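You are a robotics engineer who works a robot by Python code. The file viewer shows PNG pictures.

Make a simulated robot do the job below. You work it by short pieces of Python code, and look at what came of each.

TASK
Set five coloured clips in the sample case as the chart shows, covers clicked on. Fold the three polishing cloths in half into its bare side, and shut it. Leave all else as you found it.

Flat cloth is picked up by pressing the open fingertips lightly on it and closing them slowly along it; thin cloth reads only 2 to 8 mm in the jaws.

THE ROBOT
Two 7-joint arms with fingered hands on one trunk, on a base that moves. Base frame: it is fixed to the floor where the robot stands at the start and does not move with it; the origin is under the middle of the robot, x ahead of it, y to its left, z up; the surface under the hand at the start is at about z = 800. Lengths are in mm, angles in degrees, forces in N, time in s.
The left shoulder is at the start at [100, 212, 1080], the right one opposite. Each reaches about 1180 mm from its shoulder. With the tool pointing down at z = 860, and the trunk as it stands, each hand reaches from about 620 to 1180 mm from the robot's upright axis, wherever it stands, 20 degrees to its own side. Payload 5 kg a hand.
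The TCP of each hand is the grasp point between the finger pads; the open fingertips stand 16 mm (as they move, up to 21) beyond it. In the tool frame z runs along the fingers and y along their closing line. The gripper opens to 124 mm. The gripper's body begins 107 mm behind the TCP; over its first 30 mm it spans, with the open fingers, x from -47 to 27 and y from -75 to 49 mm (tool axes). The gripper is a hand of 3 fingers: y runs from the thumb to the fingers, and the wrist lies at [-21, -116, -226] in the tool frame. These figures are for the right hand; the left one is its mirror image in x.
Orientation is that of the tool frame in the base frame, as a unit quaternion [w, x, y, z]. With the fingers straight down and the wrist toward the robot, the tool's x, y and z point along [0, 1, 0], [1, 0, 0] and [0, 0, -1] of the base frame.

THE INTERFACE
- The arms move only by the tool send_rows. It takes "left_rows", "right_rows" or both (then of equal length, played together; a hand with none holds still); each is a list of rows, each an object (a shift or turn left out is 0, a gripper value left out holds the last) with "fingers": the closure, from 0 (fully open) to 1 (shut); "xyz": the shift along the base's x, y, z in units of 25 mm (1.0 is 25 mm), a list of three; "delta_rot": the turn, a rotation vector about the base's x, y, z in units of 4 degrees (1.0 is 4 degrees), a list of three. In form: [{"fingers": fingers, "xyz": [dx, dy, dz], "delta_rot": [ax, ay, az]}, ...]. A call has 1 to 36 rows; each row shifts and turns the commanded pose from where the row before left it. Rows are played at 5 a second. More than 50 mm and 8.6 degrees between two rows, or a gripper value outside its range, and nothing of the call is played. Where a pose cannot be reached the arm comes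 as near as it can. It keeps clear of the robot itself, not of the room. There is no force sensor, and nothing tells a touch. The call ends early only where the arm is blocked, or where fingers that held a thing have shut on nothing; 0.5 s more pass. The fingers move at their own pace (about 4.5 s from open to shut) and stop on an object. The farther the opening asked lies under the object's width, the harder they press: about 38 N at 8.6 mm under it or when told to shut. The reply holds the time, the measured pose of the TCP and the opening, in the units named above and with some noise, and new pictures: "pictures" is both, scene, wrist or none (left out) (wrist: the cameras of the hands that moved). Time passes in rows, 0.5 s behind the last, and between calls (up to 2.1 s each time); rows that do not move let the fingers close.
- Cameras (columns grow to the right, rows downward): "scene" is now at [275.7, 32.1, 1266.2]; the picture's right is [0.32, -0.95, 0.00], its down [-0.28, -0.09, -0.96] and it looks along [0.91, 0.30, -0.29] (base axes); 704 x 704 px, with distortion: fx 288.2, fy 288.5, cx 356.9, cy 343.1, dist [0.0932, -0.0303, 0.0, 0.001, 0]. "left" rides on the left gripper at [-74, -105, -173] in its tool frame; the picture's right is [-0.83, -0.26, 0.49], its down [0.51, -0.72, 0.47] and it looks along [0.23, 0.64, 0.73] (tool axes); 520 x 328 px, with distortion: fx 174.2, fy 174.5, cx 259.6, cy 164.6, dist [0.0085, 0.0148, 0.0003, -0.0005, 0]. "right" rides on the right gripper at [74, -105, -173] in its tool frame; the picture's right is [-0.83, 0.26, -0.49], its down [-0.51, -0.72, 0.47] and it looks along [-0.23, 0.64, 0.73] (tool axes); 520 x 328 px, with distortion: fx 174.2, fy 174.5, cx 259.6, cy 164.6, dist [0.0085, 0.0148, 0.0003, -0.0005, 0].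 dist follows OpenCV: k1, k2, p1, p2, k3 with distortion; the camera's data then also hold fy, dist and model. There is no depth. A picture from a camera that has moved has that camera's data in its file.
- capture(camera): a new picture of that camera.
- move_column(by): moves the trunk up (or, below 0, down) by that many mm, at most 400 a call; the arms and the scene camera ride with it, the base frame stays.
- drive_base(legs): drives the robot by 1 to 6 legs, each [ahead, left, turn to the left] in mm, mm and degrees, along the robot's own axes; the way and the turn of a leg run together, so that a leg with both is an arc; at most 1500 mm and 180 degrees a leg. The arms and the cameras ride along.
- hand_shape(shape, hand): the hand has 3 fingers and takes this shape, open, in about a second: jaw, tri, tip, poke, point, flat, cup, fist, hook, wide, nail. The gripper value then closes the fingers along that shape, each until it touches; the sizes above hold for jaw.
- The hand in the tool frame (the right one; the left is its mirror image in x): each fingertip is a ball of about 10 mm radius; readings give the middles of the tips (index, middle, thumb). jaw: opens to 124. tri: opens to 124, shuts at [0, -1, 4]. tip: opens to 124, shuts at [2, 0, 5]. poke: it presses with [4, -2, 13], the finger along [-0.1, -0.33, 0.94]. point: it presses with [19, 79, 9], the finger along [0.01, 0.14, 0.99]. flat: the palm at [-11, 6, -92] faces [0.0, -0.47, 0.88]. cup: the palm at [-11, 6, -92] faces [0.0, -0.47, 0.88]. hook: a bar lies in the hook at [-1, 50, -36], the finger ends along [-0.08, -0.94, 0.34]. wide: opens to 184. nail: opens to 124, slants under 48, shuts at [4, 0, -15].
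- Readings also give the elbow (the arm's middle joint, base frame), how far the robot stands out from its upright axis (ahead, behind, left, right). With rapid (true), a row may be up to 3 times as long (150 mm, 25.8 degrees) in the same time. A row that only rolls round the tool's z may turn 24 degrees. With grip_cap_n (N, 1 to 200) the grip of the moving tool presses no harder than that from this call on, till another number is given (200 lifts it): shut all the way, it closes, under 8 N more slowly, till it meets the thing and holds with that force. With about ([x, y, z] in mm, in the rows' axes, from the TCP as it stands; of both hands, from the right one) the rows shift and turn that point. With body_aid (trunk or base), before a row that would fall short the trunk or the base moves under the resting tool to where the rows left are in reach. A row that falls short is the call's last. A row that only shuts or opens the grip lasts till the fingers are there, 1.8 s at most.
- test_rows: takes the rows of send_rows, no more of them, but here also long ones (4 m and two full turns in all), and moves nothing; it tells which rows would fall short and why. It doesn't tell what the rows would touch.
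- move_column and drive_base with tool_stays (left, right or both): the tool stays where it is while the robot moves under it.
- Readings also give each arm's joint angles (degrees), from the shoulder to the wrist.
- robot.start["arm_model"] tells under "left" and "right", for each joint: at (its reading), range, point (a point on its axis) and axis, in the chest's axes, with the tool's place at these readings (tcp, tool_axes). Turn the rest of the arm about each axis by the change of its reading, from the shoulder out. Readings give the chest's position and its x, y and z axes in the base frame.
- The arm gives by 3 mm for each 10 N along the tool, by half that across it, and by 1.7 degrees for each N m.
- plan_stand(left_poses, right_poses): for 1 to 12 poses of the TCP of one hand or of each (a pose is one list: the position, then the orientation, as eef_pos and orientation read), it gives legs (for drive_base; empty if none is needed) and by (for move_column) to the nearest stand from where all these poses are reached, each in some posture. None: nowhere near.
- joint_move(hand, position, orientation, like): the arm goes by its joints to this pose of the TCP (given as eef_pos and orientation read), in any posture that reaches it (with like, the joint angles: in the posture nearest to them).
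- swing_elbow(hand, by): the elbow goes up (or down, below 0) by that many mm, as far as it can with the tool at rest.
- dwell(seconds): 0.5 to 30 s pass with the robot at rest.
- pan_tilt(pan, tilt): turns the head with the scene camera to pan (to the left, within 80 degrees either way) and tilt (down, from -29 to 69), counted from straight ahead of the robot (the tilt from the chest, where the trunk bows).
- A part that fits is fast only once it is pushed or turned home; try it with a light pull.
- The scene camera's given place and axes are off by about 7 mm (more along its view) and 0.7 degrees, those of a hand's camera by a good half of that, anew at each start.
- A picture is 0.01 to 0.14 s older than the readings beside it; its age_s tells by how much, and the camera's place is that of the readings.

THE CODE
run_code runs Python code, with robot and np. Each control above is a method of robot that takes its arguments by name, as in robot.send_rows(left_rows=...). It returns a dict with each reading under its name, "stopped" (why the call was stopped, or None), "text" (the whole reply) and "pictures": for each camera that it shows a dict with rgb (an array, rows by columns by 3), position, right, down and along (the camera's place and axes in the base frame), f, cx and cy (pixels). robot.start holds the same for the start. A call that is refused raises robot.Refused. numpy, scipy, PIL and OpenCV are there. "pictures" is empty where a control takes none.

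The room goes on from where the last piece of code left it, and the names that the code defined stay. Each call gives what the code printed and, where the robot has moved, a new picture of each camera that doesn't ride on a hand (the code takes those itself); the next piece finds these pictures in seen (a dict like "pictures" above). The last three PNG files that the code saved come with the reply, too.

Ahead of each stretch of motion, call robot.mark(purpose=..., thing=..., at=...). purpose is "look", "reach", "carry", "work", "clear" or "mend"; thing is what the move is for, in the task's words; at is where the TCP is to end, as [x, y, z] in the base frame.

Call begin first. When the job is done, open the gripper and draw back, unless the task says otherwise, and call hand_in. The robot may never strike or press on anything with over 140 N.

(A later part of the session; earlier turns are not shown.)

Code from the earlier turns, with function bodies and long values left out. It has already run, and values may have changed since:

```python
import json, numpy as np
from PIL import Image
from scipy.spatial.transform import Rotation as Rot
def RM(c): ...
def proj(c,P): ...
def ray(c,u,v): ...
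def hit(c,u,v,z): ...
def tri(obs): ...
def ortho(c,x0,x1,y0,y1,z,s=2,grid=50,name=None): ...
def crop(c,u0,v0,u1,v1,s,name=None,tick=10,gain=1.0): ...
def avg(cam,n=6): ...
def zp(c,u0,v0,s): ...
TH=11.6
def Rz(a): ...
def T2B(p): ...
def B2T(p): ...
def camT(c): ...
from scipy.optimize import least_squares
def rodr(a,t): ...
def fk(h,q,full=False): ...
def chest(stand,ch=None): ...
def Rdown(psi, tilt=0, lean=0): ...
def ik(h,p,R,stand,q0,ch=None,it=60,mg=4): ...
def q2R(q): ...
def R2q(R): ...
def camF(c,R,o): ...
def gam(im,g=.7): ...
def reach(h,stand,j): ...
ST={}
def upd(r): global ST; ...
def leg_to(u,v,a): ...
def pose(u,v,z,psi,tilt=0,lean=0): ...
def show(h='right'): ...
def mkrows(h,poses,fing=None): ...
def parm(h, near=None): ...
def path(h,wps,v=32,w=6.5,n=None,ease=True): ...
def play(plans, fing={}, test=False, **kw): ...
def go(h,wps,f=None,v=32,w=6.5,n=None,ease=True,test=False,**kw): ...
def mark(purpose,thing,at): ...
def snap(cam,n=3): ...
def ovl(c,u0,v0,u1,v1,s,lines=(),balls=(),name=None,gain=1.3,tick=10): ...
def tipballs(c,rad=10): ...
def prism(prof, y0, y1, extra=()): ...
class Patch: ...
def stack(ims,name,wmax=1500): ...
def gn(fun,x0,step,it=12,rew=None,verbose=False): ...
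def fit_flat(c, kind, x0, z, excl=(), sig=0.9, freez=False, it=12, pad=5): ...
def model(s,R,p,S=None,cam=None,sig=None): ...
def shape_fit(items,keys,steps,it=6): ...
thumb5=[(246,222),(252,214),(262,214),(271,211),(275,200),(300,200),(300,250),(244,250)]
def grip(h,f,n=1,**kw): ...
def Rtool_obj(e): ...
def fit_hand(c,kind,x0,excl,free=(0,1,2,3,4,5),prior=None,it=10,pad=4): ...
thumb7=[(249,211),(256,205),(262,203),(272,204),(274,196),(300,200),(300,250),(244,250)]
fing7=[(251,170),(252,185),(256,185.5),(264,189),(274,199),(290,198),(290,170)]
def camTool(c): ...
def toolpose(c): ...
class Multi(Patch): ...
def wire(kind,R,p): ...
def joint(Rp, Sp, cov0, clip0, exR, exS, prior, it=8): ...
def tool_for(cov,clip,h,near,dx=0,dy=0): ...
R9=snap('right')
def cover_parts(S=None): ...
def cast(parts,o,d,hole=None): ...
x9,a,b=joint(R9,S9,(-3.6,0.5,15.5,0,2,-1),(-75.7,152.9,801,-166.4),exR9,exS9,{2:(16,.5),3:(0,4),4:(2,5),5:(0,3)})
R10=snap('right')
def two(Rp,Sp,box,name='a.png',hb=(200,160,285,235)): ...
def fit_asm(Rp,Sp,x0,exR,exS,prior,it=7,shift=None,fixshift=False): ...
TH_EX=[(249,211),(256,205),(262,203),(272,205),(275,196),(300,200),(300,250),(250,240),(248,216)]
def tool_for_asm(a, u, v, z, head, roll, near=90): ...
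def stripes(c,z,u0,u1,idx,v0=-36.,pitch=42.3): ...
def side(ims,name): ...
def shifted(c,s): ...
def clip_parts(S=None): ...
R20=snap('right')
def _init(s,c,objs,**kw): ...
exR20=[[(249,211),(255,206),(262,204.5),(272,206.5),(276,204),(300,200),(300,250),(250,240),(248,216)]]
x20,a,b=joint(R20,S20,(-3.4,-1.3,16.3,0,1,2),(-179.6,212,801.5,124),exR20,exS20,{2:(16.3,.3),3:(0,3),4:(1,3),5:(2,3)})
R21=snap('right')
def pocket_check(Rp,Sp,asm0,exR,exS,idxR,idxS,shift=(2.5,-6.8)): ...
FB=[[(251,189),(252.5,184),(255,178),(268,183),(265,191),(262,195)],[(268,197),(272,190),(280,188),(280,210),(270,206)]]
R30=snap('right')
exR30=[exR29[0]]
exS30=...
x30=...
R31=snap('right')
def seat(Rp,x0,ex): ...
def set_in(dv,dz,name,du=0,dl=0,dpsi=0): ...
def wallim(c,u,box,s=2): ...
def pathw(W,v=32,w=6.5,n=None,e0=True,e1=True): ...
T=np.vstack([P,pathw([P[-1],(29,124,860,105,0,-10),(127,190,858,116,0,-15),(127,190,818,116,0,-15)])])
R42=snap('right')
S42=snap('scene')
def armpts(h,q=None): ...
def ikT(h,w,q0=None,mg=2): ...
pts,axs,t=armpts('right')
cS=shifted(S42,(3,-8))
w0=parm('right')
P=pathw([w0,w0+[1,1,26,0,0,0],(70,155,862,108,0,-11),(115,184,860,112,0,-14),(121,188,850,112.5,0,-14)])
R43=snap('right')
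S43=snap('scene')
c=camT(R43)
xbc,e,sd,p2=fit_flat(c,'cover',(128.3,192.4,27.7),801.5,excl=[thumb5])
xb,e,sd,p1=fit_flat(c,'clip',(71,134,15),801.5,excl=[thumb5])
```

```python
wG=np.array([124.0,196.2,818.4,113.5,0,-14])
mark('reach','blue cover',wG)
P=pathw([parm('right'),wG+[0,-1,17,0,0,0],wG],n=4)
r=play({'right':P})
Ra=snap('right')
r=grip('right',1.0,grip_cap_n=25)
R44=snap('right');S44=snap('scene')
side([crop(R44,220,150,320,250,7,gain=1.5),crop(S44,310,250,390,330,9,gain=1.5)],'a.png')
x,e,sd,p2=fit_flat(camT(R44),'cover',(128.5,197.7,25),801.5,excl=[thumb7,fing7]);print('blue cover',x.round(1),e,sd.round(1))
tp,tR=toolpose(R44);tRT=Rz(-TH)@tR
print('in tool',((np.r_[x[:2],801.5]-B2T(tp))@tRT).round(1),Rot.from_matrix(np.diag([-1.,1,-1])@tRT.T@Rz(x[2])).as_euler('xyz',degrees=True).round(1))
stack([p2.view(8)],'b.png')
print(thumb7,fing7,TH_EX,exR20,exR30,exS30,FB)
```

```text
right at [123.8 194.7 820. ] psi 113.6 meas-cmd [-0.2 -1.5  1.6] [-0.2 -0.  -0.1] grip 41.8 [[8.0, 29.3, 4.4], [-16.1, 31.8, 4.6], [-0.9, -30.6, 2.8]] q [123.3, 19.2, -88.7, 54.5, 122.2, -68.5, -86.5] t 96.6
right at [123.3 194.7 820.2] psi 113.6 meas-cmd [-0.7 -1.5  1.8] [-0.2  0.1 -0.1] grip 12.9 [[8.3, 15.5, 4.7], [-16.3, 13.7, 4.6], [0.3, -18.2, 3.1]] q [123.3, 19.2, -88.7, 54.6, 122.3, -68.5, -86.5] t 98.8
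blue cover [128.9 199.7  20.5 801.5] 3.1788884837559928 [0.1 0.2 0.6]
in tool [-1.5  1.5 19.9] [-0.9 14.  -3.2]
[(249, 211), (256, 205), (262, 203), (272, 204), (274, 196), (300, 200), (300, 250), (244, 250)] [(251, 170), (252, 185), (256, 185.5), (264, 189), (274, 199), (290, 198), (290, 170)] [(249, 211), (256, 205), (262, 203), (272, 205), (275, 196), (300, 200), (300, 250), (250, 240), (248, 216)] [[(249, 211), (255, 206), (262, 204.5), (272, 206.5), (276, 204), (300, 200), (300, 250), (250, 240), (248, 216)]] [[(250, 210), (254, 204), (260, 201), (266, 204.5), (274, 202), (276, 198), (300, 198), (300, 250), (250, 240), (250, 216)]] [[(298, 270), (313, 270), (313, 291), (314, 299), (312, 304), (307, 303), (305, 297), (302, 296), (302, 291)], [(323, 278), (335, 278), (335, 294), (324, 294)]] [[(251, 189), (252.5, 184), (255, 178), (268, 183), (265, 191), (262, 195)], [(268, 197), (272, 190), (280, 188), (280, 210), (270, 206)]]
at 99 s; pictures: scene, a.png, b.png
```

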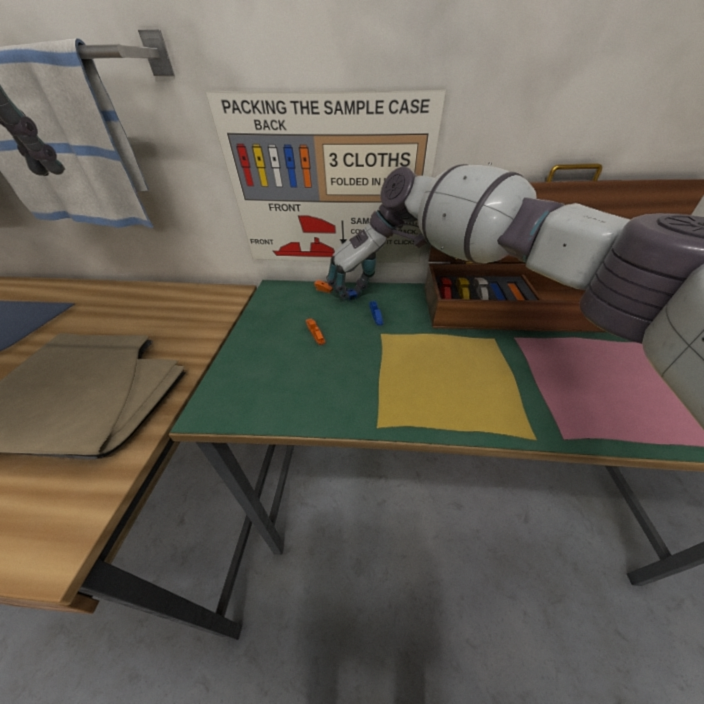

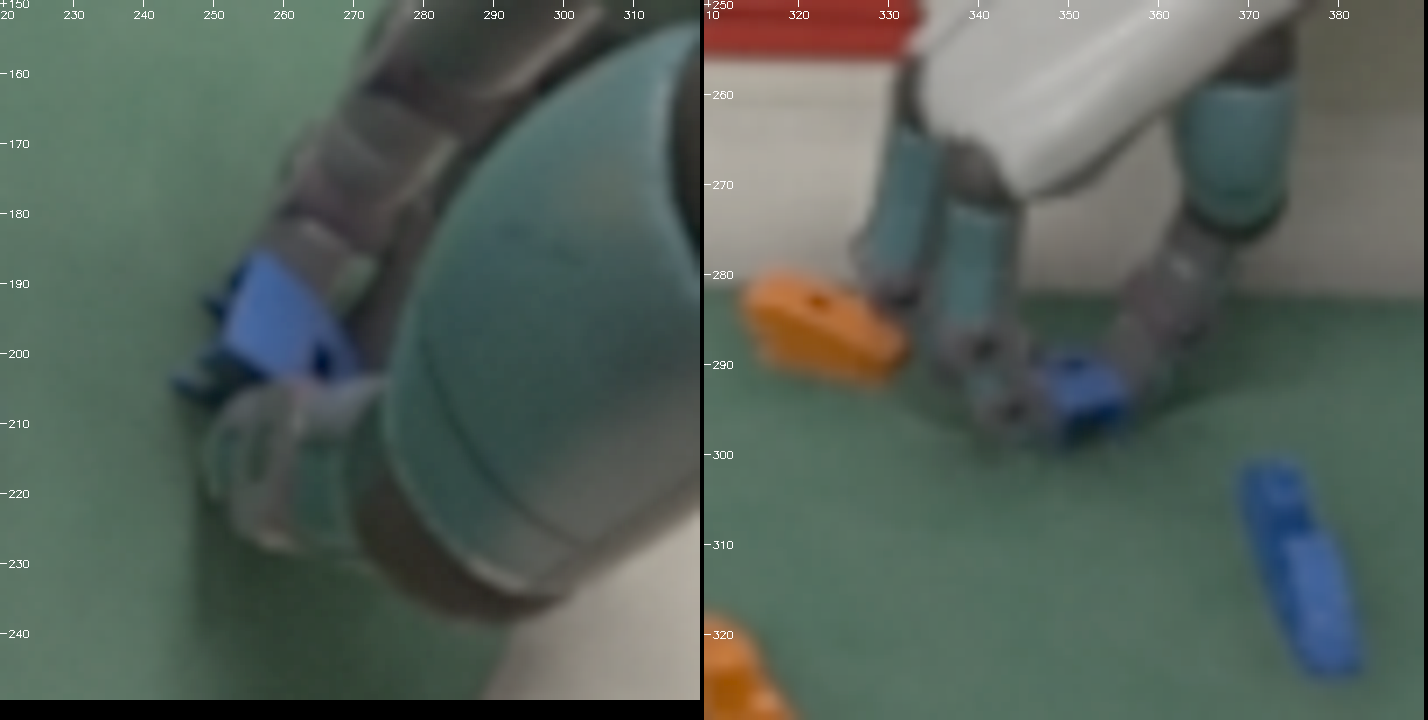

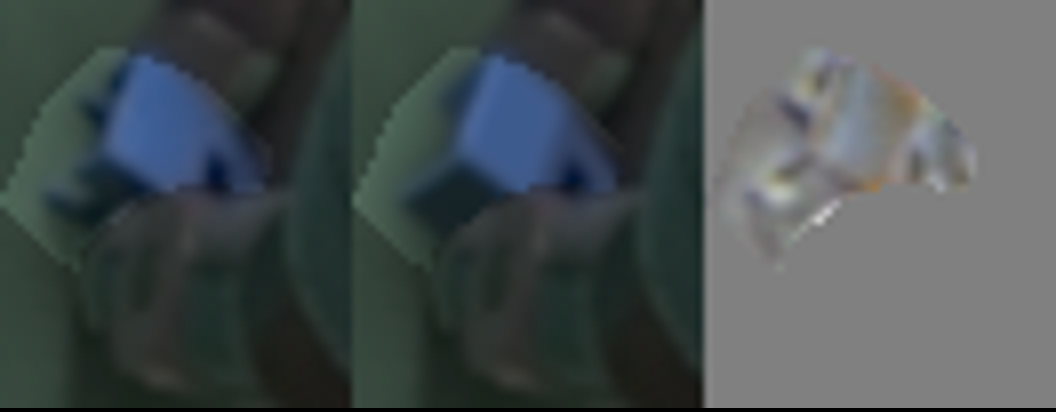

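```python
cov=np.array([-1.5,1.5,19.3,-0.5,14,-4.5]);clp=np.array([69.3,136.1,801.5,13.4])
wH=tool_for(cov,clp,33,110);print(wH.round(1))
w0=parm('right')
P=pathw([w0,w0+[-4,-2,22,0,0,0],(w0+wH)/2+[-8,-6,26,0,0,0],wH],v=26)
print(P.round(0))
mark('carry','blue cover',wH)
r=play({'right':P})
R45=snap('right');S45=snap('scene')
side([crop(R45,220,160,320,260,7,gain=1.6),crop(S45,335,260,405,335,10,gain=1.6)],'a.png')
```

```text
[ 6.390e+01  1.330e+02  8.529e+02  1.078e+02  6.000e-01 -1.400e+01]
[[123. 196. 829. 114.   0. -14.]
 [117. 192. 845. 113.   0. -14.]
 [101. 175. 858. 112.   0. -14.]
 [ 83. 155. 861. 110.   0. -14.]
 [ 70. 140. 857. 109.   1. -14.]
 [ 64. 133. 853. 108.   1. -14.]]
right at [ 63.7 132.1 853.4] psi 108.1 meas-cmd [-0.2 -0.9  0.5] [-0.4 -0.1 -0.3] grip 12.5 [[10.3, 14.6, 5.3], [-15.0, 12.7, 4.7], [0.3, -18.2, 3.1]] q [127.1, 33.1, -91.6, 76.3, 120.0, -61.9, -73.8] t 100.4
at 100 s; pictures: scene, a.png
```

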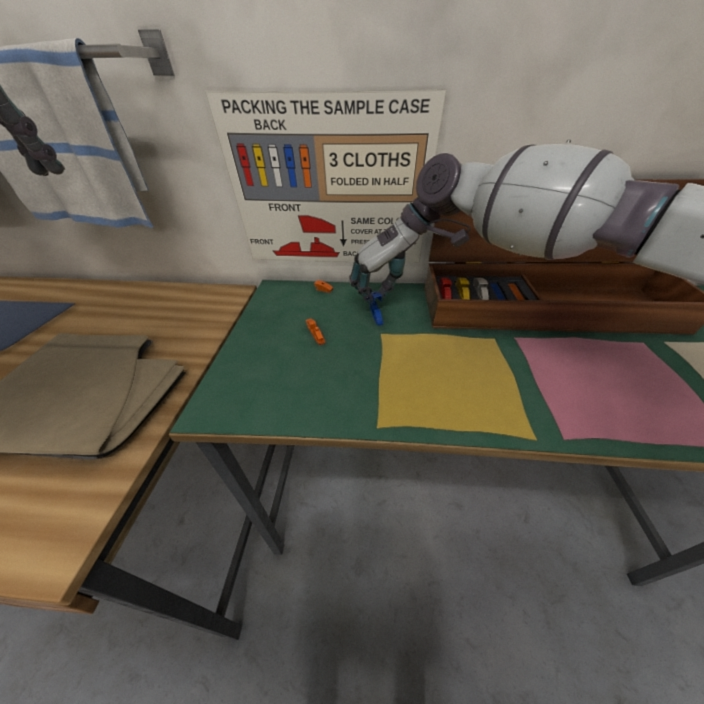

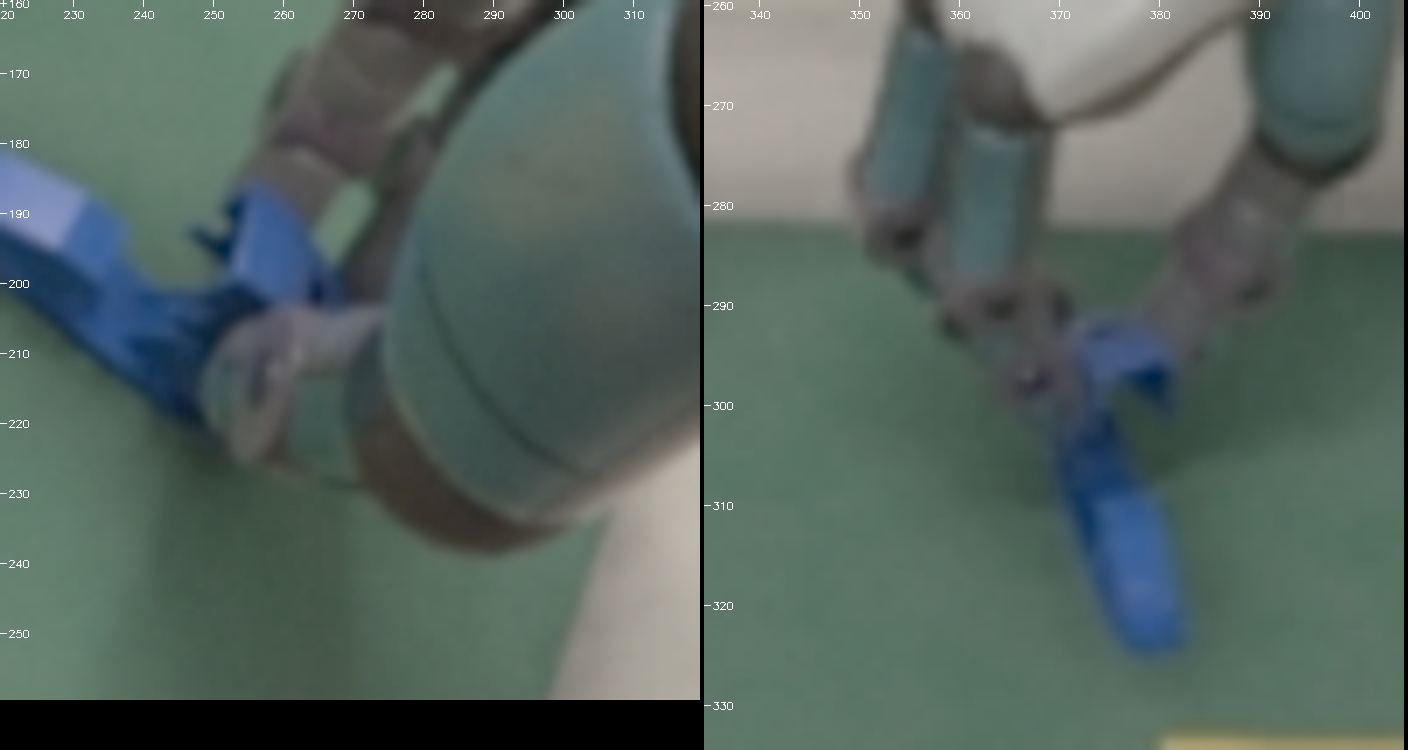

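```python
exR45=[[(247.5,213),(250,207),(254,204),(260,202.5),(266,204),(274,202),(276,198),(300,198),(300,250),(250,240),(249,220)]]
exS45=[[(355,280),(370,280),(371,293),(371.5,299),(370,302),(364,303),(355,296)],[(379,284),(392,284),(392,298),(382,297),(381,293)]]
x45,a,b=joint(R45,S45,(-1.5,1.5,19.3,-0.5,22,-3),(69.3,136.1,801.5,13.4),exR45,exS45,{8:(801.5,.3),2:(19.3,2)},it=10)
stack([a.view(7),b.view(10)],'a.png')
side([crop(R44,235,175,285,225,14,gain=1.7),crop(R45,235,175,285,225,14,gain=1.7)],'b.png')
```

```text
cover in tool [-5.2 -0.  18.6 -8.   5.7  0.6] clip [ 69.9 135.9 801.8  14. ] scene shift [-0.5 -8.7] rms 3.59 sd [0.3 0.3 0.5 0.6 0.8 0.9 0.1 0.2 0.3 0.2 0.3 0.4]
cover in clip axes [ 3.4 -1.1 35. ] [-8.6 -8.4  4.9] hole [ 0.8  1.2 51.6]
at 100 s; pictures: a.png, b.png
```

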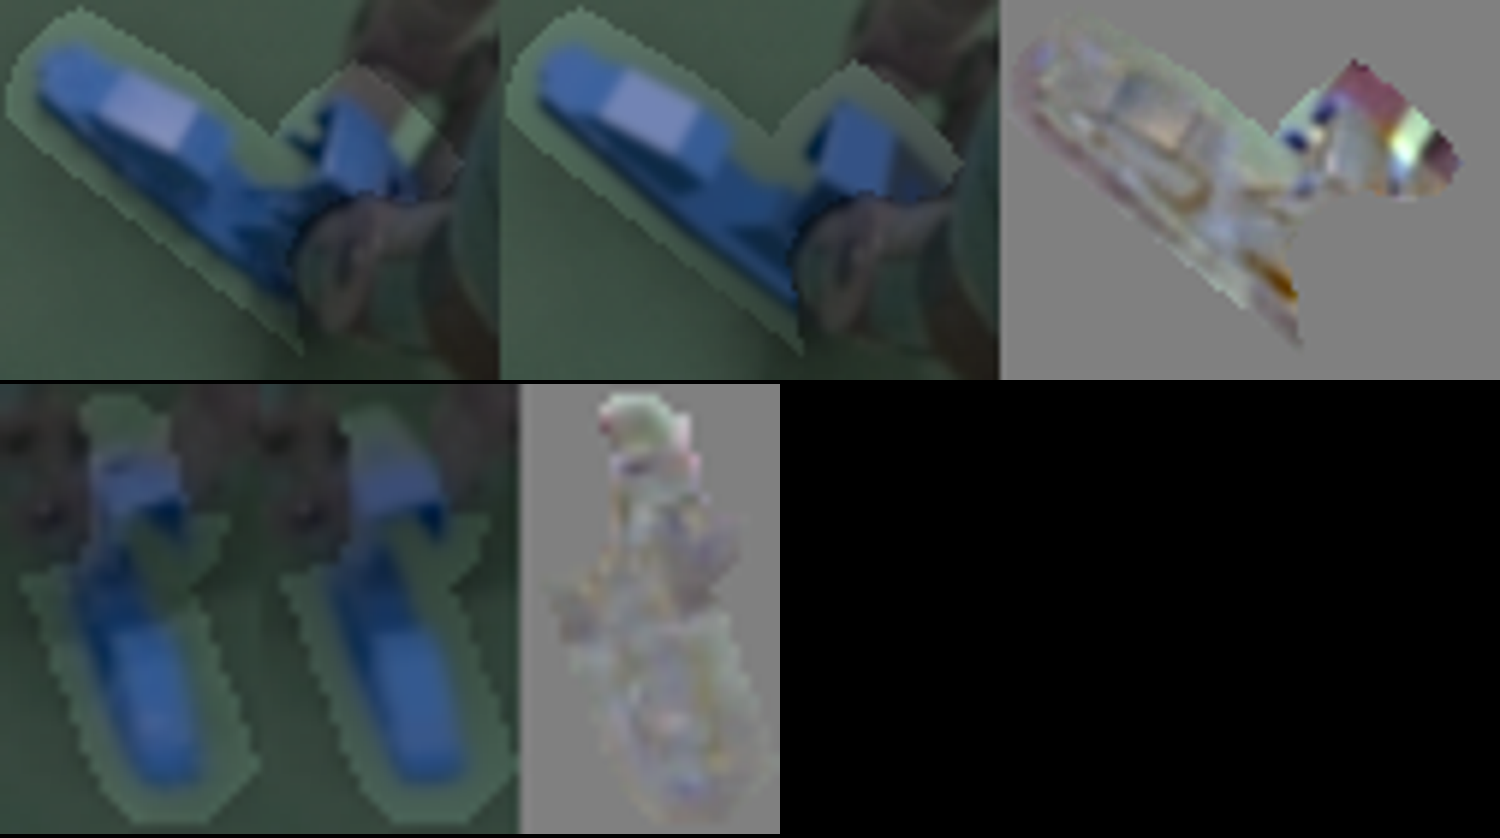

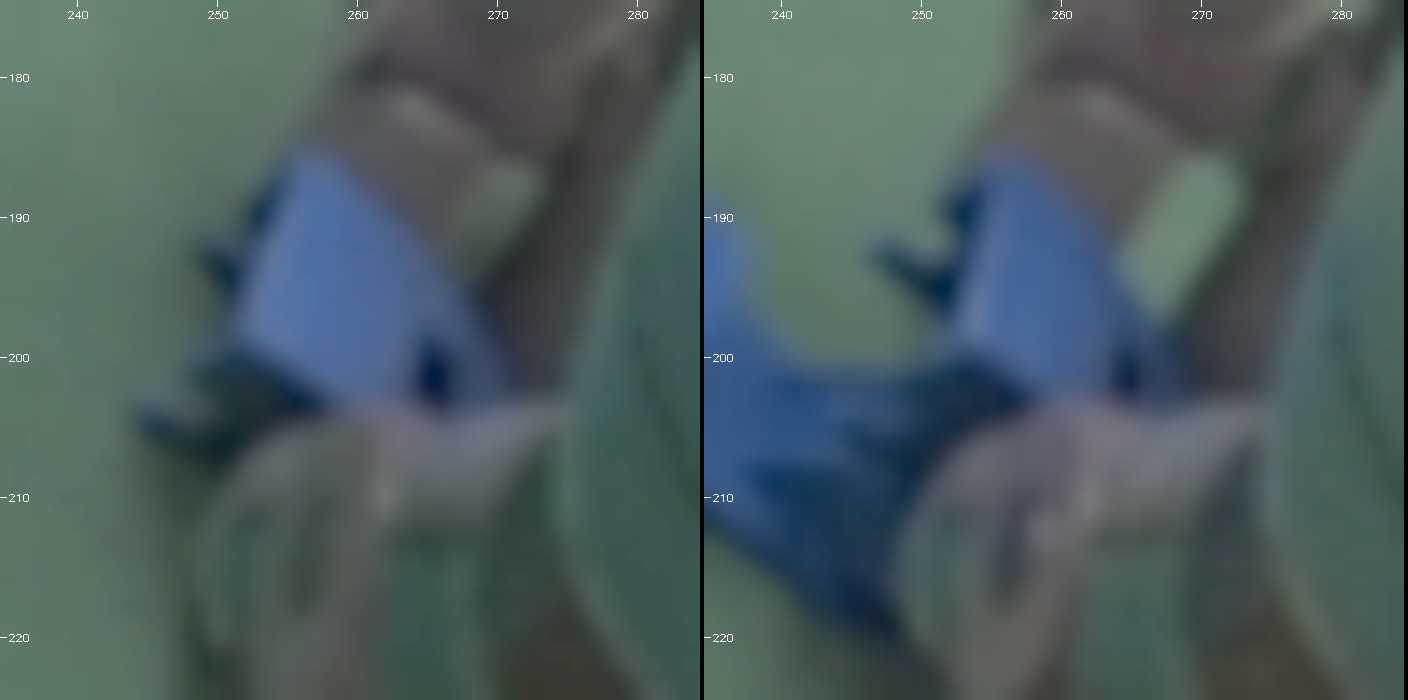

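```python
ct=camTool(R44);px=lambda a,b:np.array([235+a/14-.5,175+b/14-.5])
c0=np.array([-1.5,1.5,19.9,-0.9,14,-3.2]);R0_=Rtool_obj(c0[3:])
def onplane(uv,n,dd):
    o=(ct['position']-c0[:3])@R0_;dr=ray(ct,*uv)@R0_;n=np.array(n,float);return o+dr*(dd-o@n)/(dr@n)
bef=[px(315,150),px(238,335),px(432,375),px(200,247),px(138,412),px(252,215)]
aft=[px(306,150),px(254,338),px(423,378),px(171,243),px(130,408),px(241,207)]
F3=np.array([onplane(bef[0],[0,0,1],20.3),onplane(bef[1],[0,0,1],20.3),onplane(bef[2],[0,0,1],18.3),onplane(bef[3],[0,0,1],1),onplane(bef[4],[0,0,1],1),onplane(bef[5],[0,1,0],9.5)]);print(F3.round(1))
wt=np.array([1,1,1.3,1,.5,.7])
def f(x):
    p=proj(ct,F3@Rtool_obj(x[3:]).T+x[:3])
    th=(np.array([-5,-10,13])@Rtool_obj(x[3:]).T+x[:3])-(np.array([-5,-10,13])@R0_.T+c0[:3])
    return np.r_[((p-aft)*wt[:,None]).ravel()/.4,th/.8,(x[3:]-c0[3:])/10]
s=least_squares(f,c0);print(s.x.round(1),s.fun.round(1),np.sqrt(np.diag(np.linalg.inv(s.jac.T@s.jac))).round(1))
FB45=[[(252,184),(254,176),(285,176),(285,204),(270.5,204),(270,198),(266,194),(263,189),(259,184.5),(256,183.5)],[(244,190),(249,190),(252.5,194),(250,198),(244,195)]]
x45,a,b=joint(R45,S45,s.x,(69.3,136.1,801.5,13.4),exR45+FB45,exS45,{8:(801.5,.3),2:(s.x[2],1),4:(s.x[4],1.5)},it=10)
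stack([a.view(7),b.view(10)],'a.png')
tp,tR=toolpose(R45);cS=shifted(S45,x45[10:])
ims=[]
for xx in (s.x,x45[:6]):
    Wr=wire('cover',tR@Rtool_obj(xx[3:]),tp+tR@xx[:3])
    ims+=[ovl(R45,240,180,280,215,10,lines=Wr,gain=1.7),ovl(cS,362,283,392,313,12,lines=Wr,gain=1.7)]
side(ims,'b.png')
```

```text
[[-22.8   9.6  20.3]
 [-23.  -10.3  20.3]
 [ -1.6   1.   18.3]
 [-18.5   7.8   1. ]
 [-17.7  -9.8   1. ]
 [-18.6   9.5   7.5]]
[ 1.   0.7 20.5 -3.8 19.9 -0.8] [ 1.1  0.  -0.2  0.2 -0.8 -1.1  1.2  0.4 -0.2  0.6 -0.8  0.8  0.6 -0.3
  0.1 -0.3  0.6  0.2] [0.5 0.5 0.7 1.4 1.3 1.2]
cover in tool [ 1.   1.5 20.1 -3.5 20.3  2.2] clip [ 70.  135.8 801.7  13.7] scene shift [-0.5 -8.6] rms 3.04 sd [0.3 0.3 0.4 0.7 0.5 0.8 0.1 0.2 0.2 0.1 0.3 0.3]
cover in clip axes [-2.4  0.1 32.1] [-4.4  6.1  6.5] hole [-0.8  1.6 49. ]
at 100 s; pictures: a.png, b.png
```

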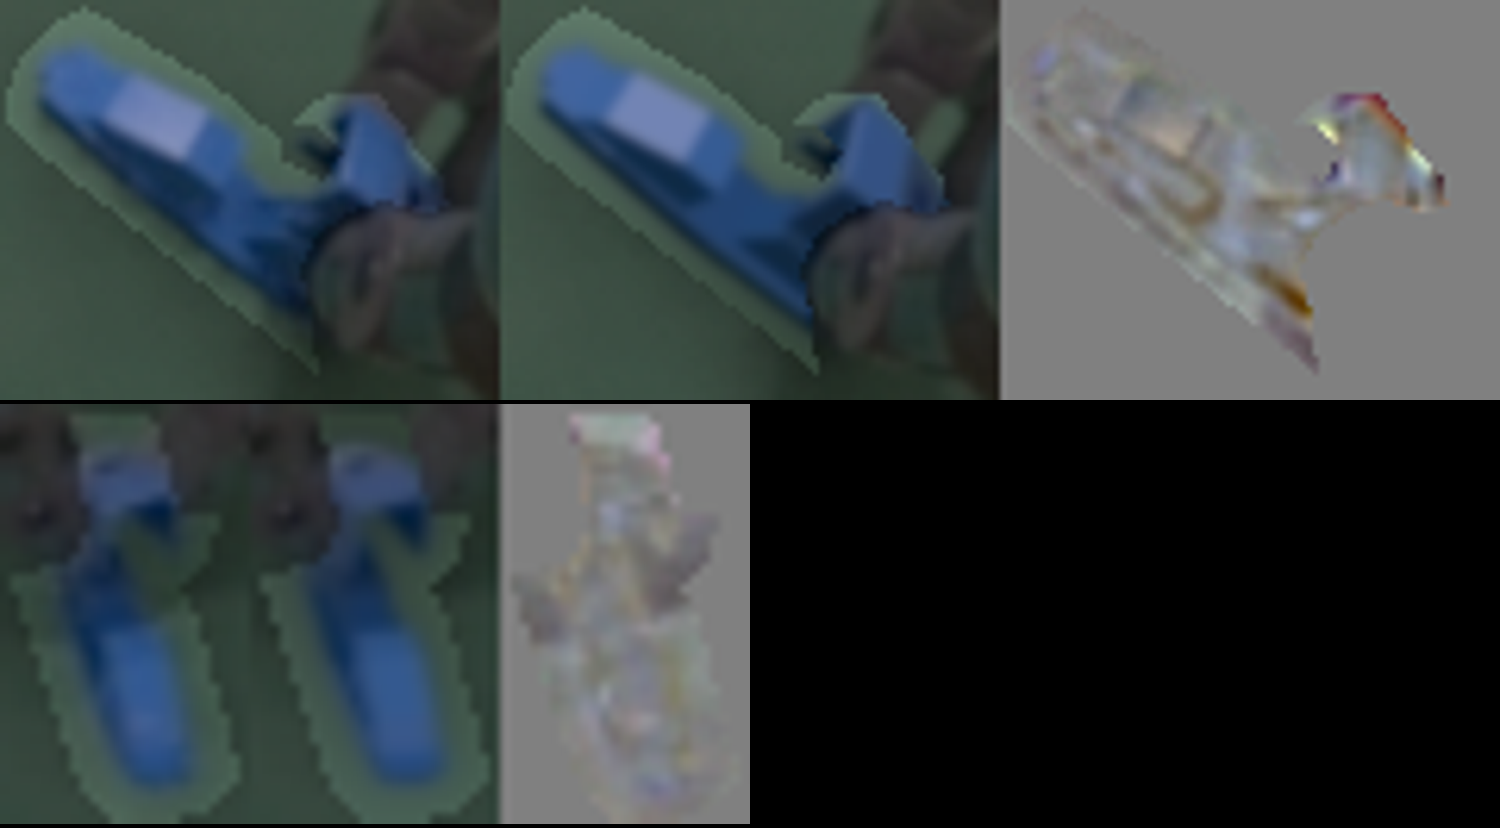

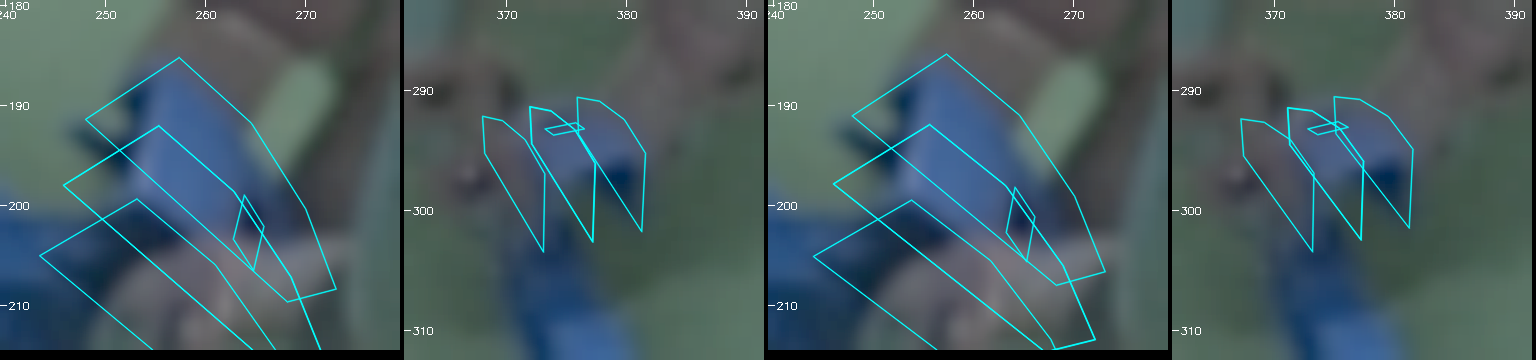

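```python
def parm_of(Rt,pt,near):
    M=Rt@np.array([[0,1,0],[1,0,0],[0,0,-1.]]).T;a,b,c=Rot.from_matrix(M).as_euler('ZYX',degrees=True)
    return np.r_[pt,near+(a-near+180)%360-180,b,c]
def tool_for2(cov,clip,h,e,near,dx=0,dy=0):
    Rk=Rz(clip[3]);Rc=Rk@Rot.from_euler('xyz',e,degrees=True).as_matrix();pc=np.array(clip[:3])+Rk@[dx,dy,h+17]-Rc@[0,0,17]
    Rt=Rc@Rtool_obj(cov[3:]).T;return parm_of(Rt,pc-Rt@np.array(cov[:3]),near)
cov=np.array([1.0,1.3,20.2,-3.6,20.2,1.2]);clp=x45[6:10]
tp,tR=toolpose(R45);cur=parm_of(Rz(-TH)@tR,B2T(tp),110);off=parm('right')-cur;print('cmd-true',off.round(1))
offm=off*[1,1,1,.6,.6,.6]
w1=tool_for2(cov,clp,27,(-1.5,2.5,1.9),105)+offm;w2=tool_for2(cov,clp,9,(-1.5,2.5,1.9),105)+offm;print(w1.round(1),w2.round(1))
Rc=Rtool_obj(cov[3:]);print('tips in cover',((np.array(ST['right_fingertips'])-cov[:3])@Rc).round(1))
mark('work','blue cover',w2)
P=np.array([(parm('right')+w1)/2,w1,(w1*2+w2)/3,(w1+2*w2)/3,(w1+8*w2)/9,w2])
r=play({'right':P})
R46=snap('right');S46=snap('scene')
side([crop(R46,220,160,320,260,7,gain=1.6),crop(S46,345,275,405,335,12,gain=1.6)],'a.png')
x46,a,b=joint(R46,S46,cov,clp,exR45+FB45,[[(p[0],p[1]+7.5) for p in q] for q in exS45],{8:(801.5,.3),2:(cov[2],1),4:(cov[4],1.5)},it=10)
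stack([a.view(7),b.view(10)],'b.png')
```

```text
cmd-true [-0.5  0.2 -0.7 -0.4  0.2  0.2]
[ 64.5 132.  847.5 104.1  -2.3 -17.5] [ 64.5 132.  829.5 104.1  -2.3 -17.5]
tips in cover [[-13.6  12.8  11.7]
 [  9.9   9.8  20.8]
 [ -5.6 -20.5  14.9]]
right at [ 64.3 131.1 840.9] psi 104.2 meas-cmd [-0.2 -1.  11.4] [-0.4 -0.6  0. ] grip 14.1 [[8.7, 15.4, 4.6], [-16.1, 12.0, 3.6], [1.5, -18.0, 3.1]] q [125.1, 36.0, -91.3, 80.4, 118.2, -54.0, -71.8] t 102.0
cover in tool [ 0.5  3.1 21.3 -0.7 19.8  5.6] clip [ 69.6 136.5 801.8  13.9] scene shift [-0.8 -8.6] rms 3.07 sd [0.3 0.4 0.4 0.8 0.6 1.  0.1 0.2 0.2 0.2 0.3 0.3]
cover in clip axes [ 0.4  0.9 19.2] [0.2 1.5 5.6] hole [ 0.9  0.9 36.2]
at 103 s; pictures: scene, a.png, b.png
```

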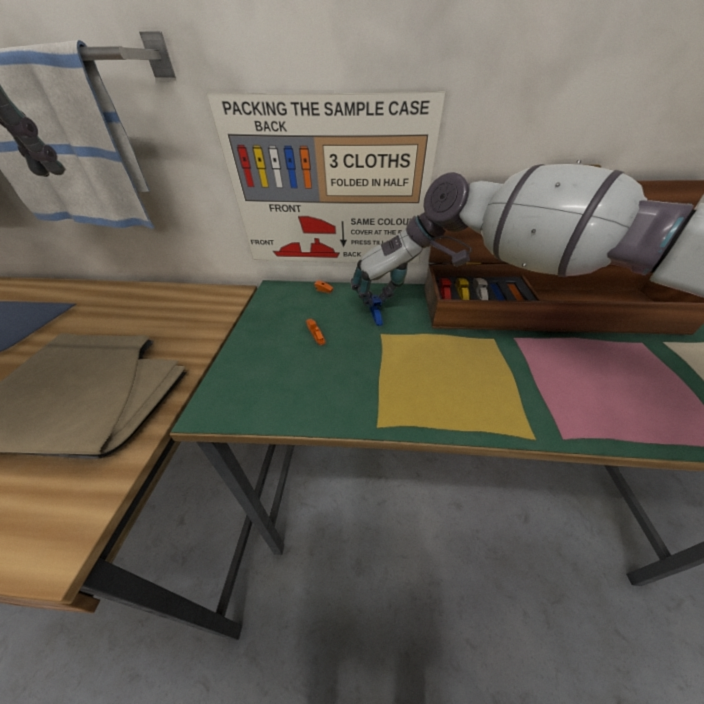

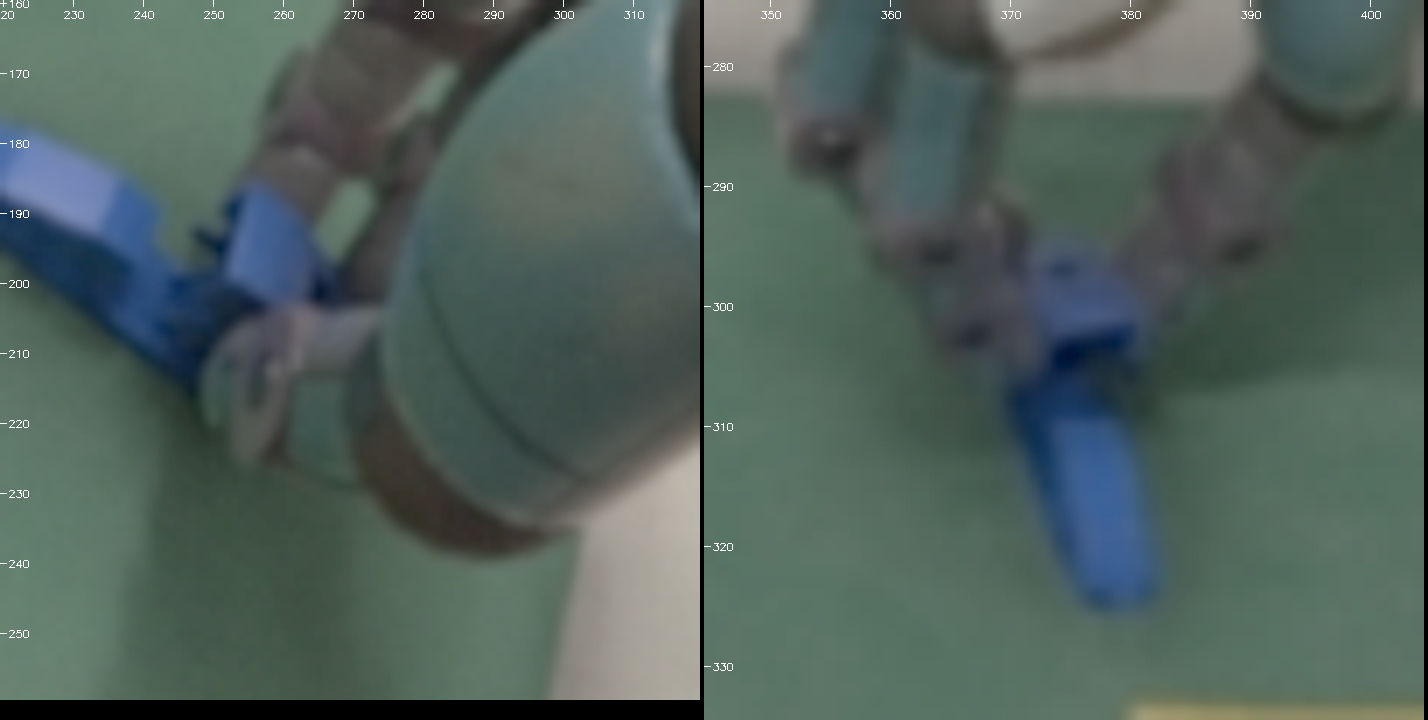

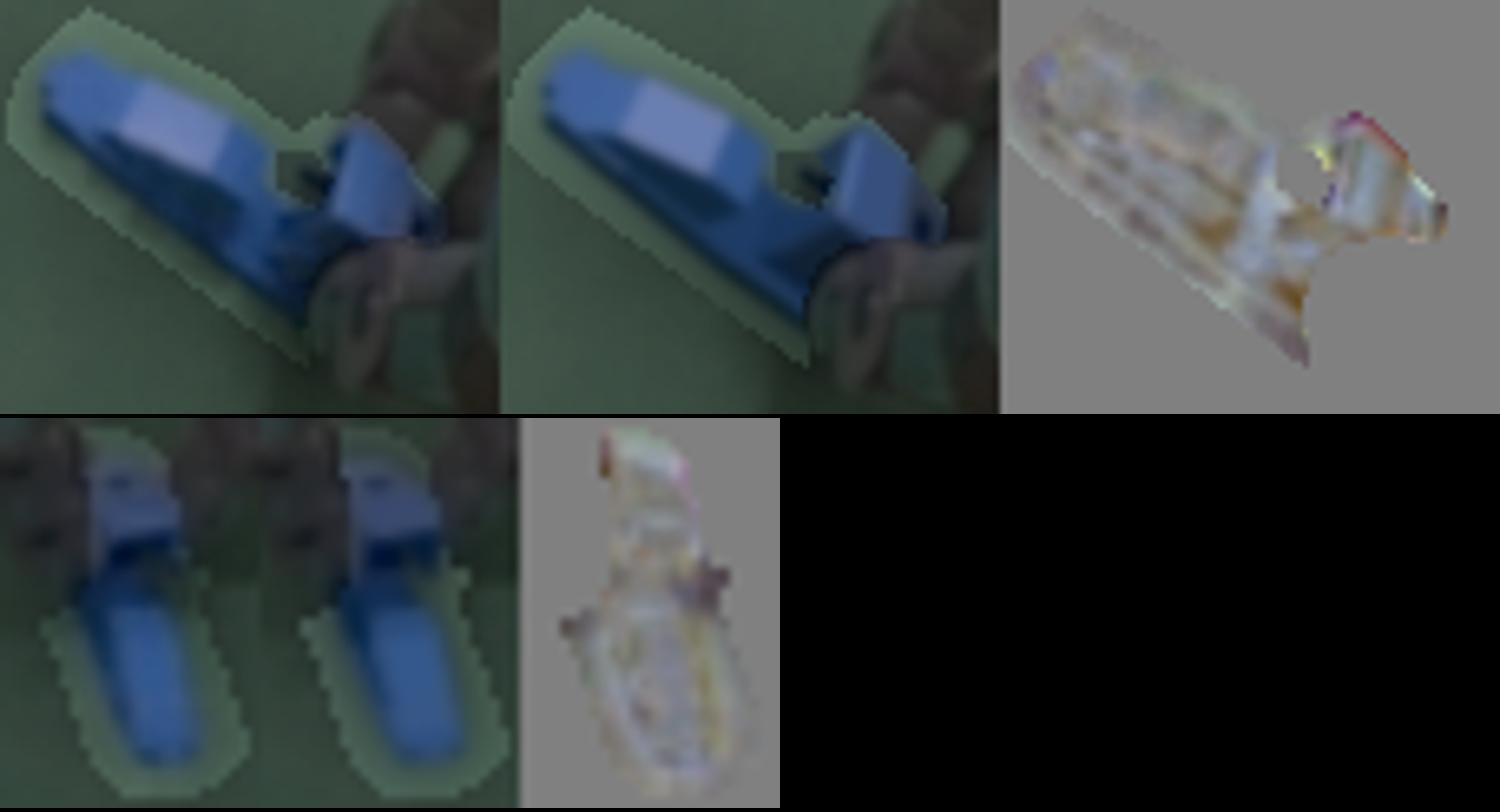

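```python
R46=snap('right',10);S46=snap('scene',12)
side([crop(R45,235,175,285,225,14,gain=1.9),crop(R46,235,175,285,225,14,gain=1.9)],'a.png')
cS=shifted(S46,x46[10:]);tp,tR=toolpose(R46)
Wk=[T2B(q) for q in wire('clip',Rz(x46[9]),x46[6:9])];Wc=wire('cover',tR@Rtool_obj(x46[3:6]),tp+tR@x46[:3])
side([crop(S46,362,290,390,328,22,gain=2.0),ovl(cS,362,290,390,328,22,lines=Wk+Wc,gain=2.0)],'b.png')
side([crop(R46,225,180,275,225,15,gain=2.2),ovl(R46,225,180,275,225,15,lines=Wk+Wc,gain=2.2)],'c.png')
```

```text
at 105 s; pictures: a.png, b.png, c.png
```

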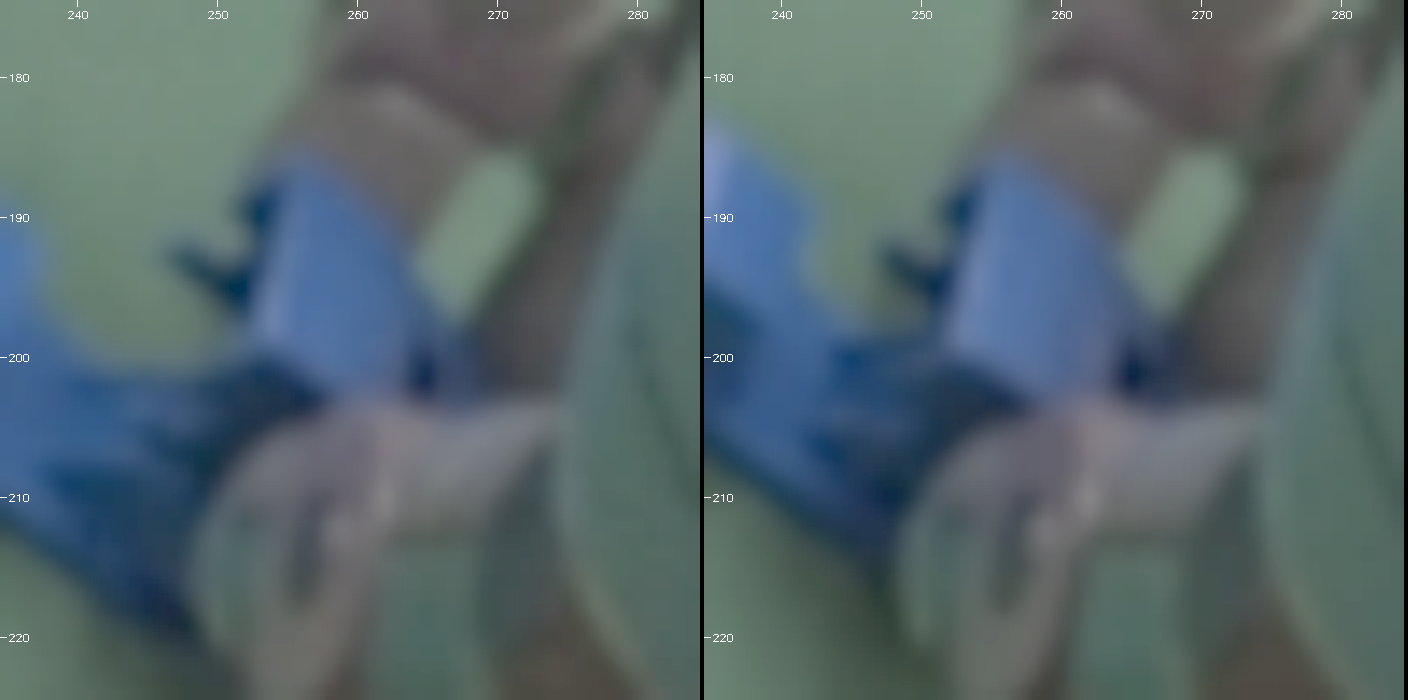

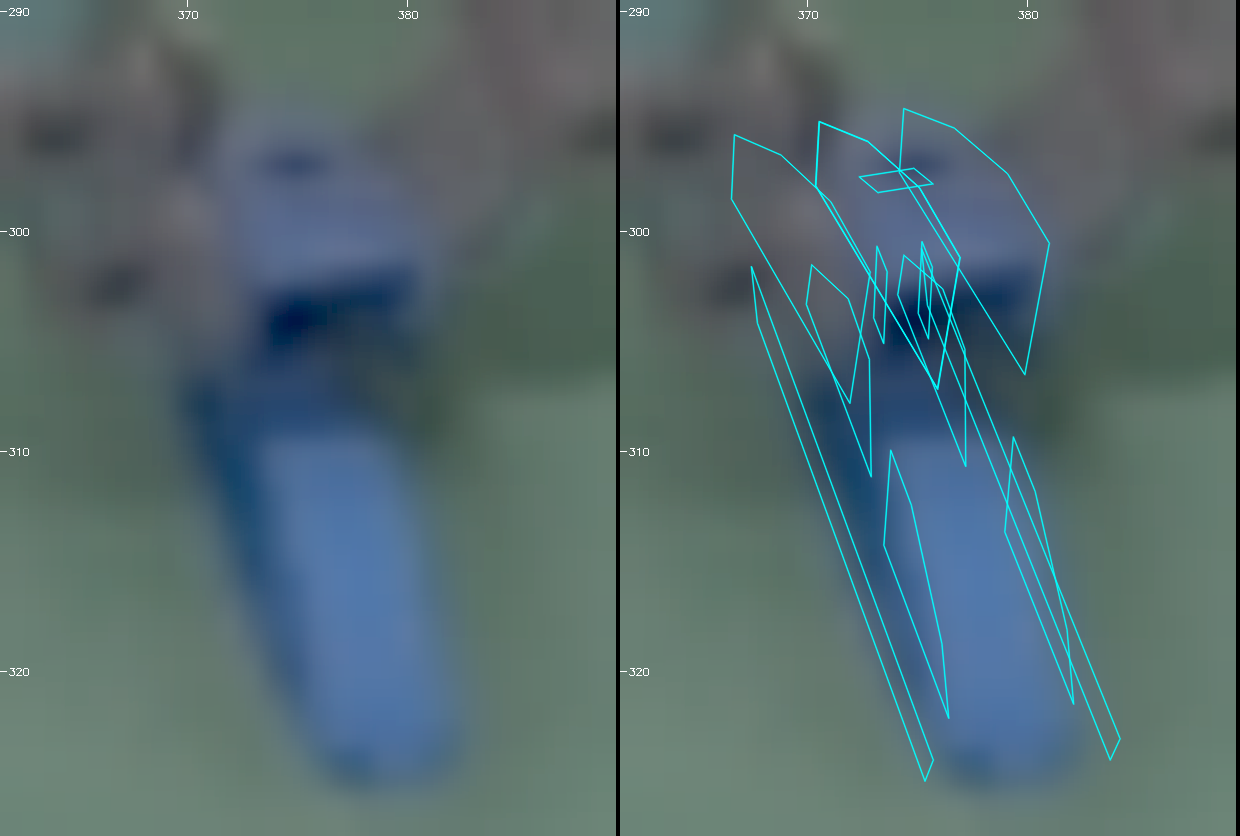

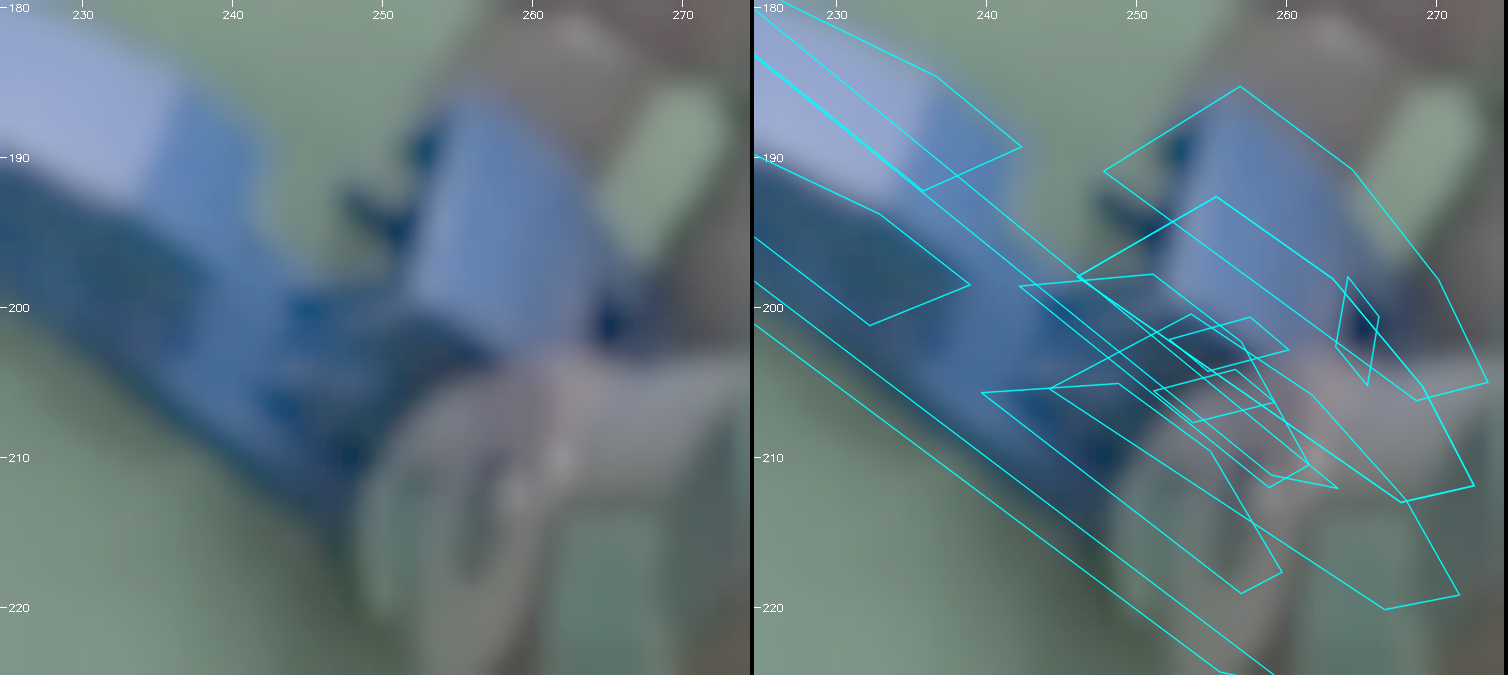

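```python
def darkspot(c,u,v,rad=2.6):
    im=c['rgb'].astype(float).mean(2);Y,X=np.mgrid[int(v)-4:int(v)+6,int(u)-4:int(u)+6];m=(X-u)**2+(Y-v)**2<rad**2
    I=im[Y,X];w=np.clip(np.percentile(I[m],60)-I,0,None)*m;return (w*X).sum()/w.sum(),(w*Y).sum()/w.sum()
for Rp,Sp,x,g in[(R45,S45,x45,(374.4,293)),(R46,S46,x46,(375,297))]:
    hr=darkspot(Rp,264.8,201,2.2);hs=darkspot(Sp,*g);cS=shifted(Sp,x[10:]);p,res=tri([(Rp,*hr),(cS,*hs)])
    print(np.round(hr,1),np.round(hs,1),'hole in clip axes',((B2T(p)-x[6:9])@Rz(x[9])).round(1),res)
    for z in(35,36.5,38) if Rp is R46 else (48,50,52):
        print('  z',z,'hand',((B2T(hit(Rp,*hr,x[8]+z))-x[6:9])@Rz(x[9])).round(1),'scene',((B2T(hit(cS,*hs,x[8]+z))-x[6:9])@Rz(x[9])).round(1))
# the same feature on the cover as it lay on the table, and on the clip alone
cS=shifted(S43,(-0.6,-8.6))
x,e,sd,pt=fit_flat(camT(cS),'clip',(69.6,136.3,13.7),801.7);print('clip by scene alone',x.round(1),sd.round(1))
c=camT(R46);Rk=Rz(x46[9])
for nm,uv,z in[('prong f',(247.3,192.2),20.2),('top f',(256,185.6),39.5),('top t',(251.8,199),39.5)]:
    print(nm,((hit(c,*uv,801.8+z)-x46[6:9])@Rk).round(1))
c=camT(S46);c=camT(shifted(S46,x46[10:]))
for nm,uv,z in[('top f',(372.6,302),39.5),('top t',(381,300.6),39.5),('open f',(373.6,303),37),('open t',(380.3,301.8),37),('hump f',(373.3,309.8),18.7),('hump t',(379.4,309.2),18.7)]:
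    print(nm,((hit(c,*uv,801.8+z)-x46[6:9])@Rk).round(1))
print(x20.round(1),x30.round(1),x9.round(1))
side([crop(Rp,235,175,285,225,9,gain=1.5) for Rp in(R9,R20,R30)],'a.png')
side([crop(Rp,235,175,285,225,9,gain=1.5) for Rp in(R10,R21,R31)],'b.png')
```

```text
[265.  201.3] [374.5 292.3] hole in clip axes [-1.7  1.4 51.3] [[0.5, -0.1], [0.1, 0.2]]
  z 48 hand [ 0.   3.3 48. ] scene [ 4.4  0.2 48. ]
  z 50 hand [-1.4  1.8 50. ] scene [ 1.3  1.  50. ]
  z 52 hand [-2.9  0.3 52. ] scene [-1.8  1.8 52. ]
[265.5 201.1] [375.1 296.9] hole in clip axes [-1.6 -0.7 40.1] [[-0.1, 0.0], [-0.0, -0.1]]
  z 35 hand [ 3.4  3.8 35. ] scene [ 5.8 -2.7 35. ]
  z 36.5 hand [ 2.   2.5 36.5] scene [ 3.6 -2.1 36.5]
  z 38 hand [ 0.6  1.3 38. ] scene [ 1.3 -1.5 38. ]
clip by scene alone [ 70.4 137.2  14.1 801.7] [0.2 0.2 0.3]
prong f [-17.6   7.4  20.2]
top f [-22.4   8.4  39.5]
top t [-22.4 -11.   39.5]
top f [-21.5   9.9  39.5]
top t [-19.3 -11.4  39.5]
open f [-22.4   7.5  37. ]
open t [-20.4  -9.5  37. ]
hump f [-24.6   8.   18.7]
hump t [-24.8  -7.2  18.7]
[-3.600e+00 -7.000e-01  1.790e+01 -1.400e+00  9.000e-01  7.600e+00
 -1.808e+02  2.113e+02  7.988e+02  1.240e+02 -1.600e+00 -3.000e+00] [-1.500e+00  1.800e+00  1.640e+01  1.000e-01  3.700e+00  5.000e+00
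  9.640e+01  2.921e+02  8.043e+02 -9.450e+01  5.100e+00 -1.120e+01] [-2.800e+00  0.000e+00  1.630e+01  3.000e-01  2.100e+00 -2.000e+00
 -7.580e+01  1.539e+02  8.035e+02 -1.664e+02  3.500e+00 -6.700e+00]
at 105 s; pictures: a.png, b.png
```

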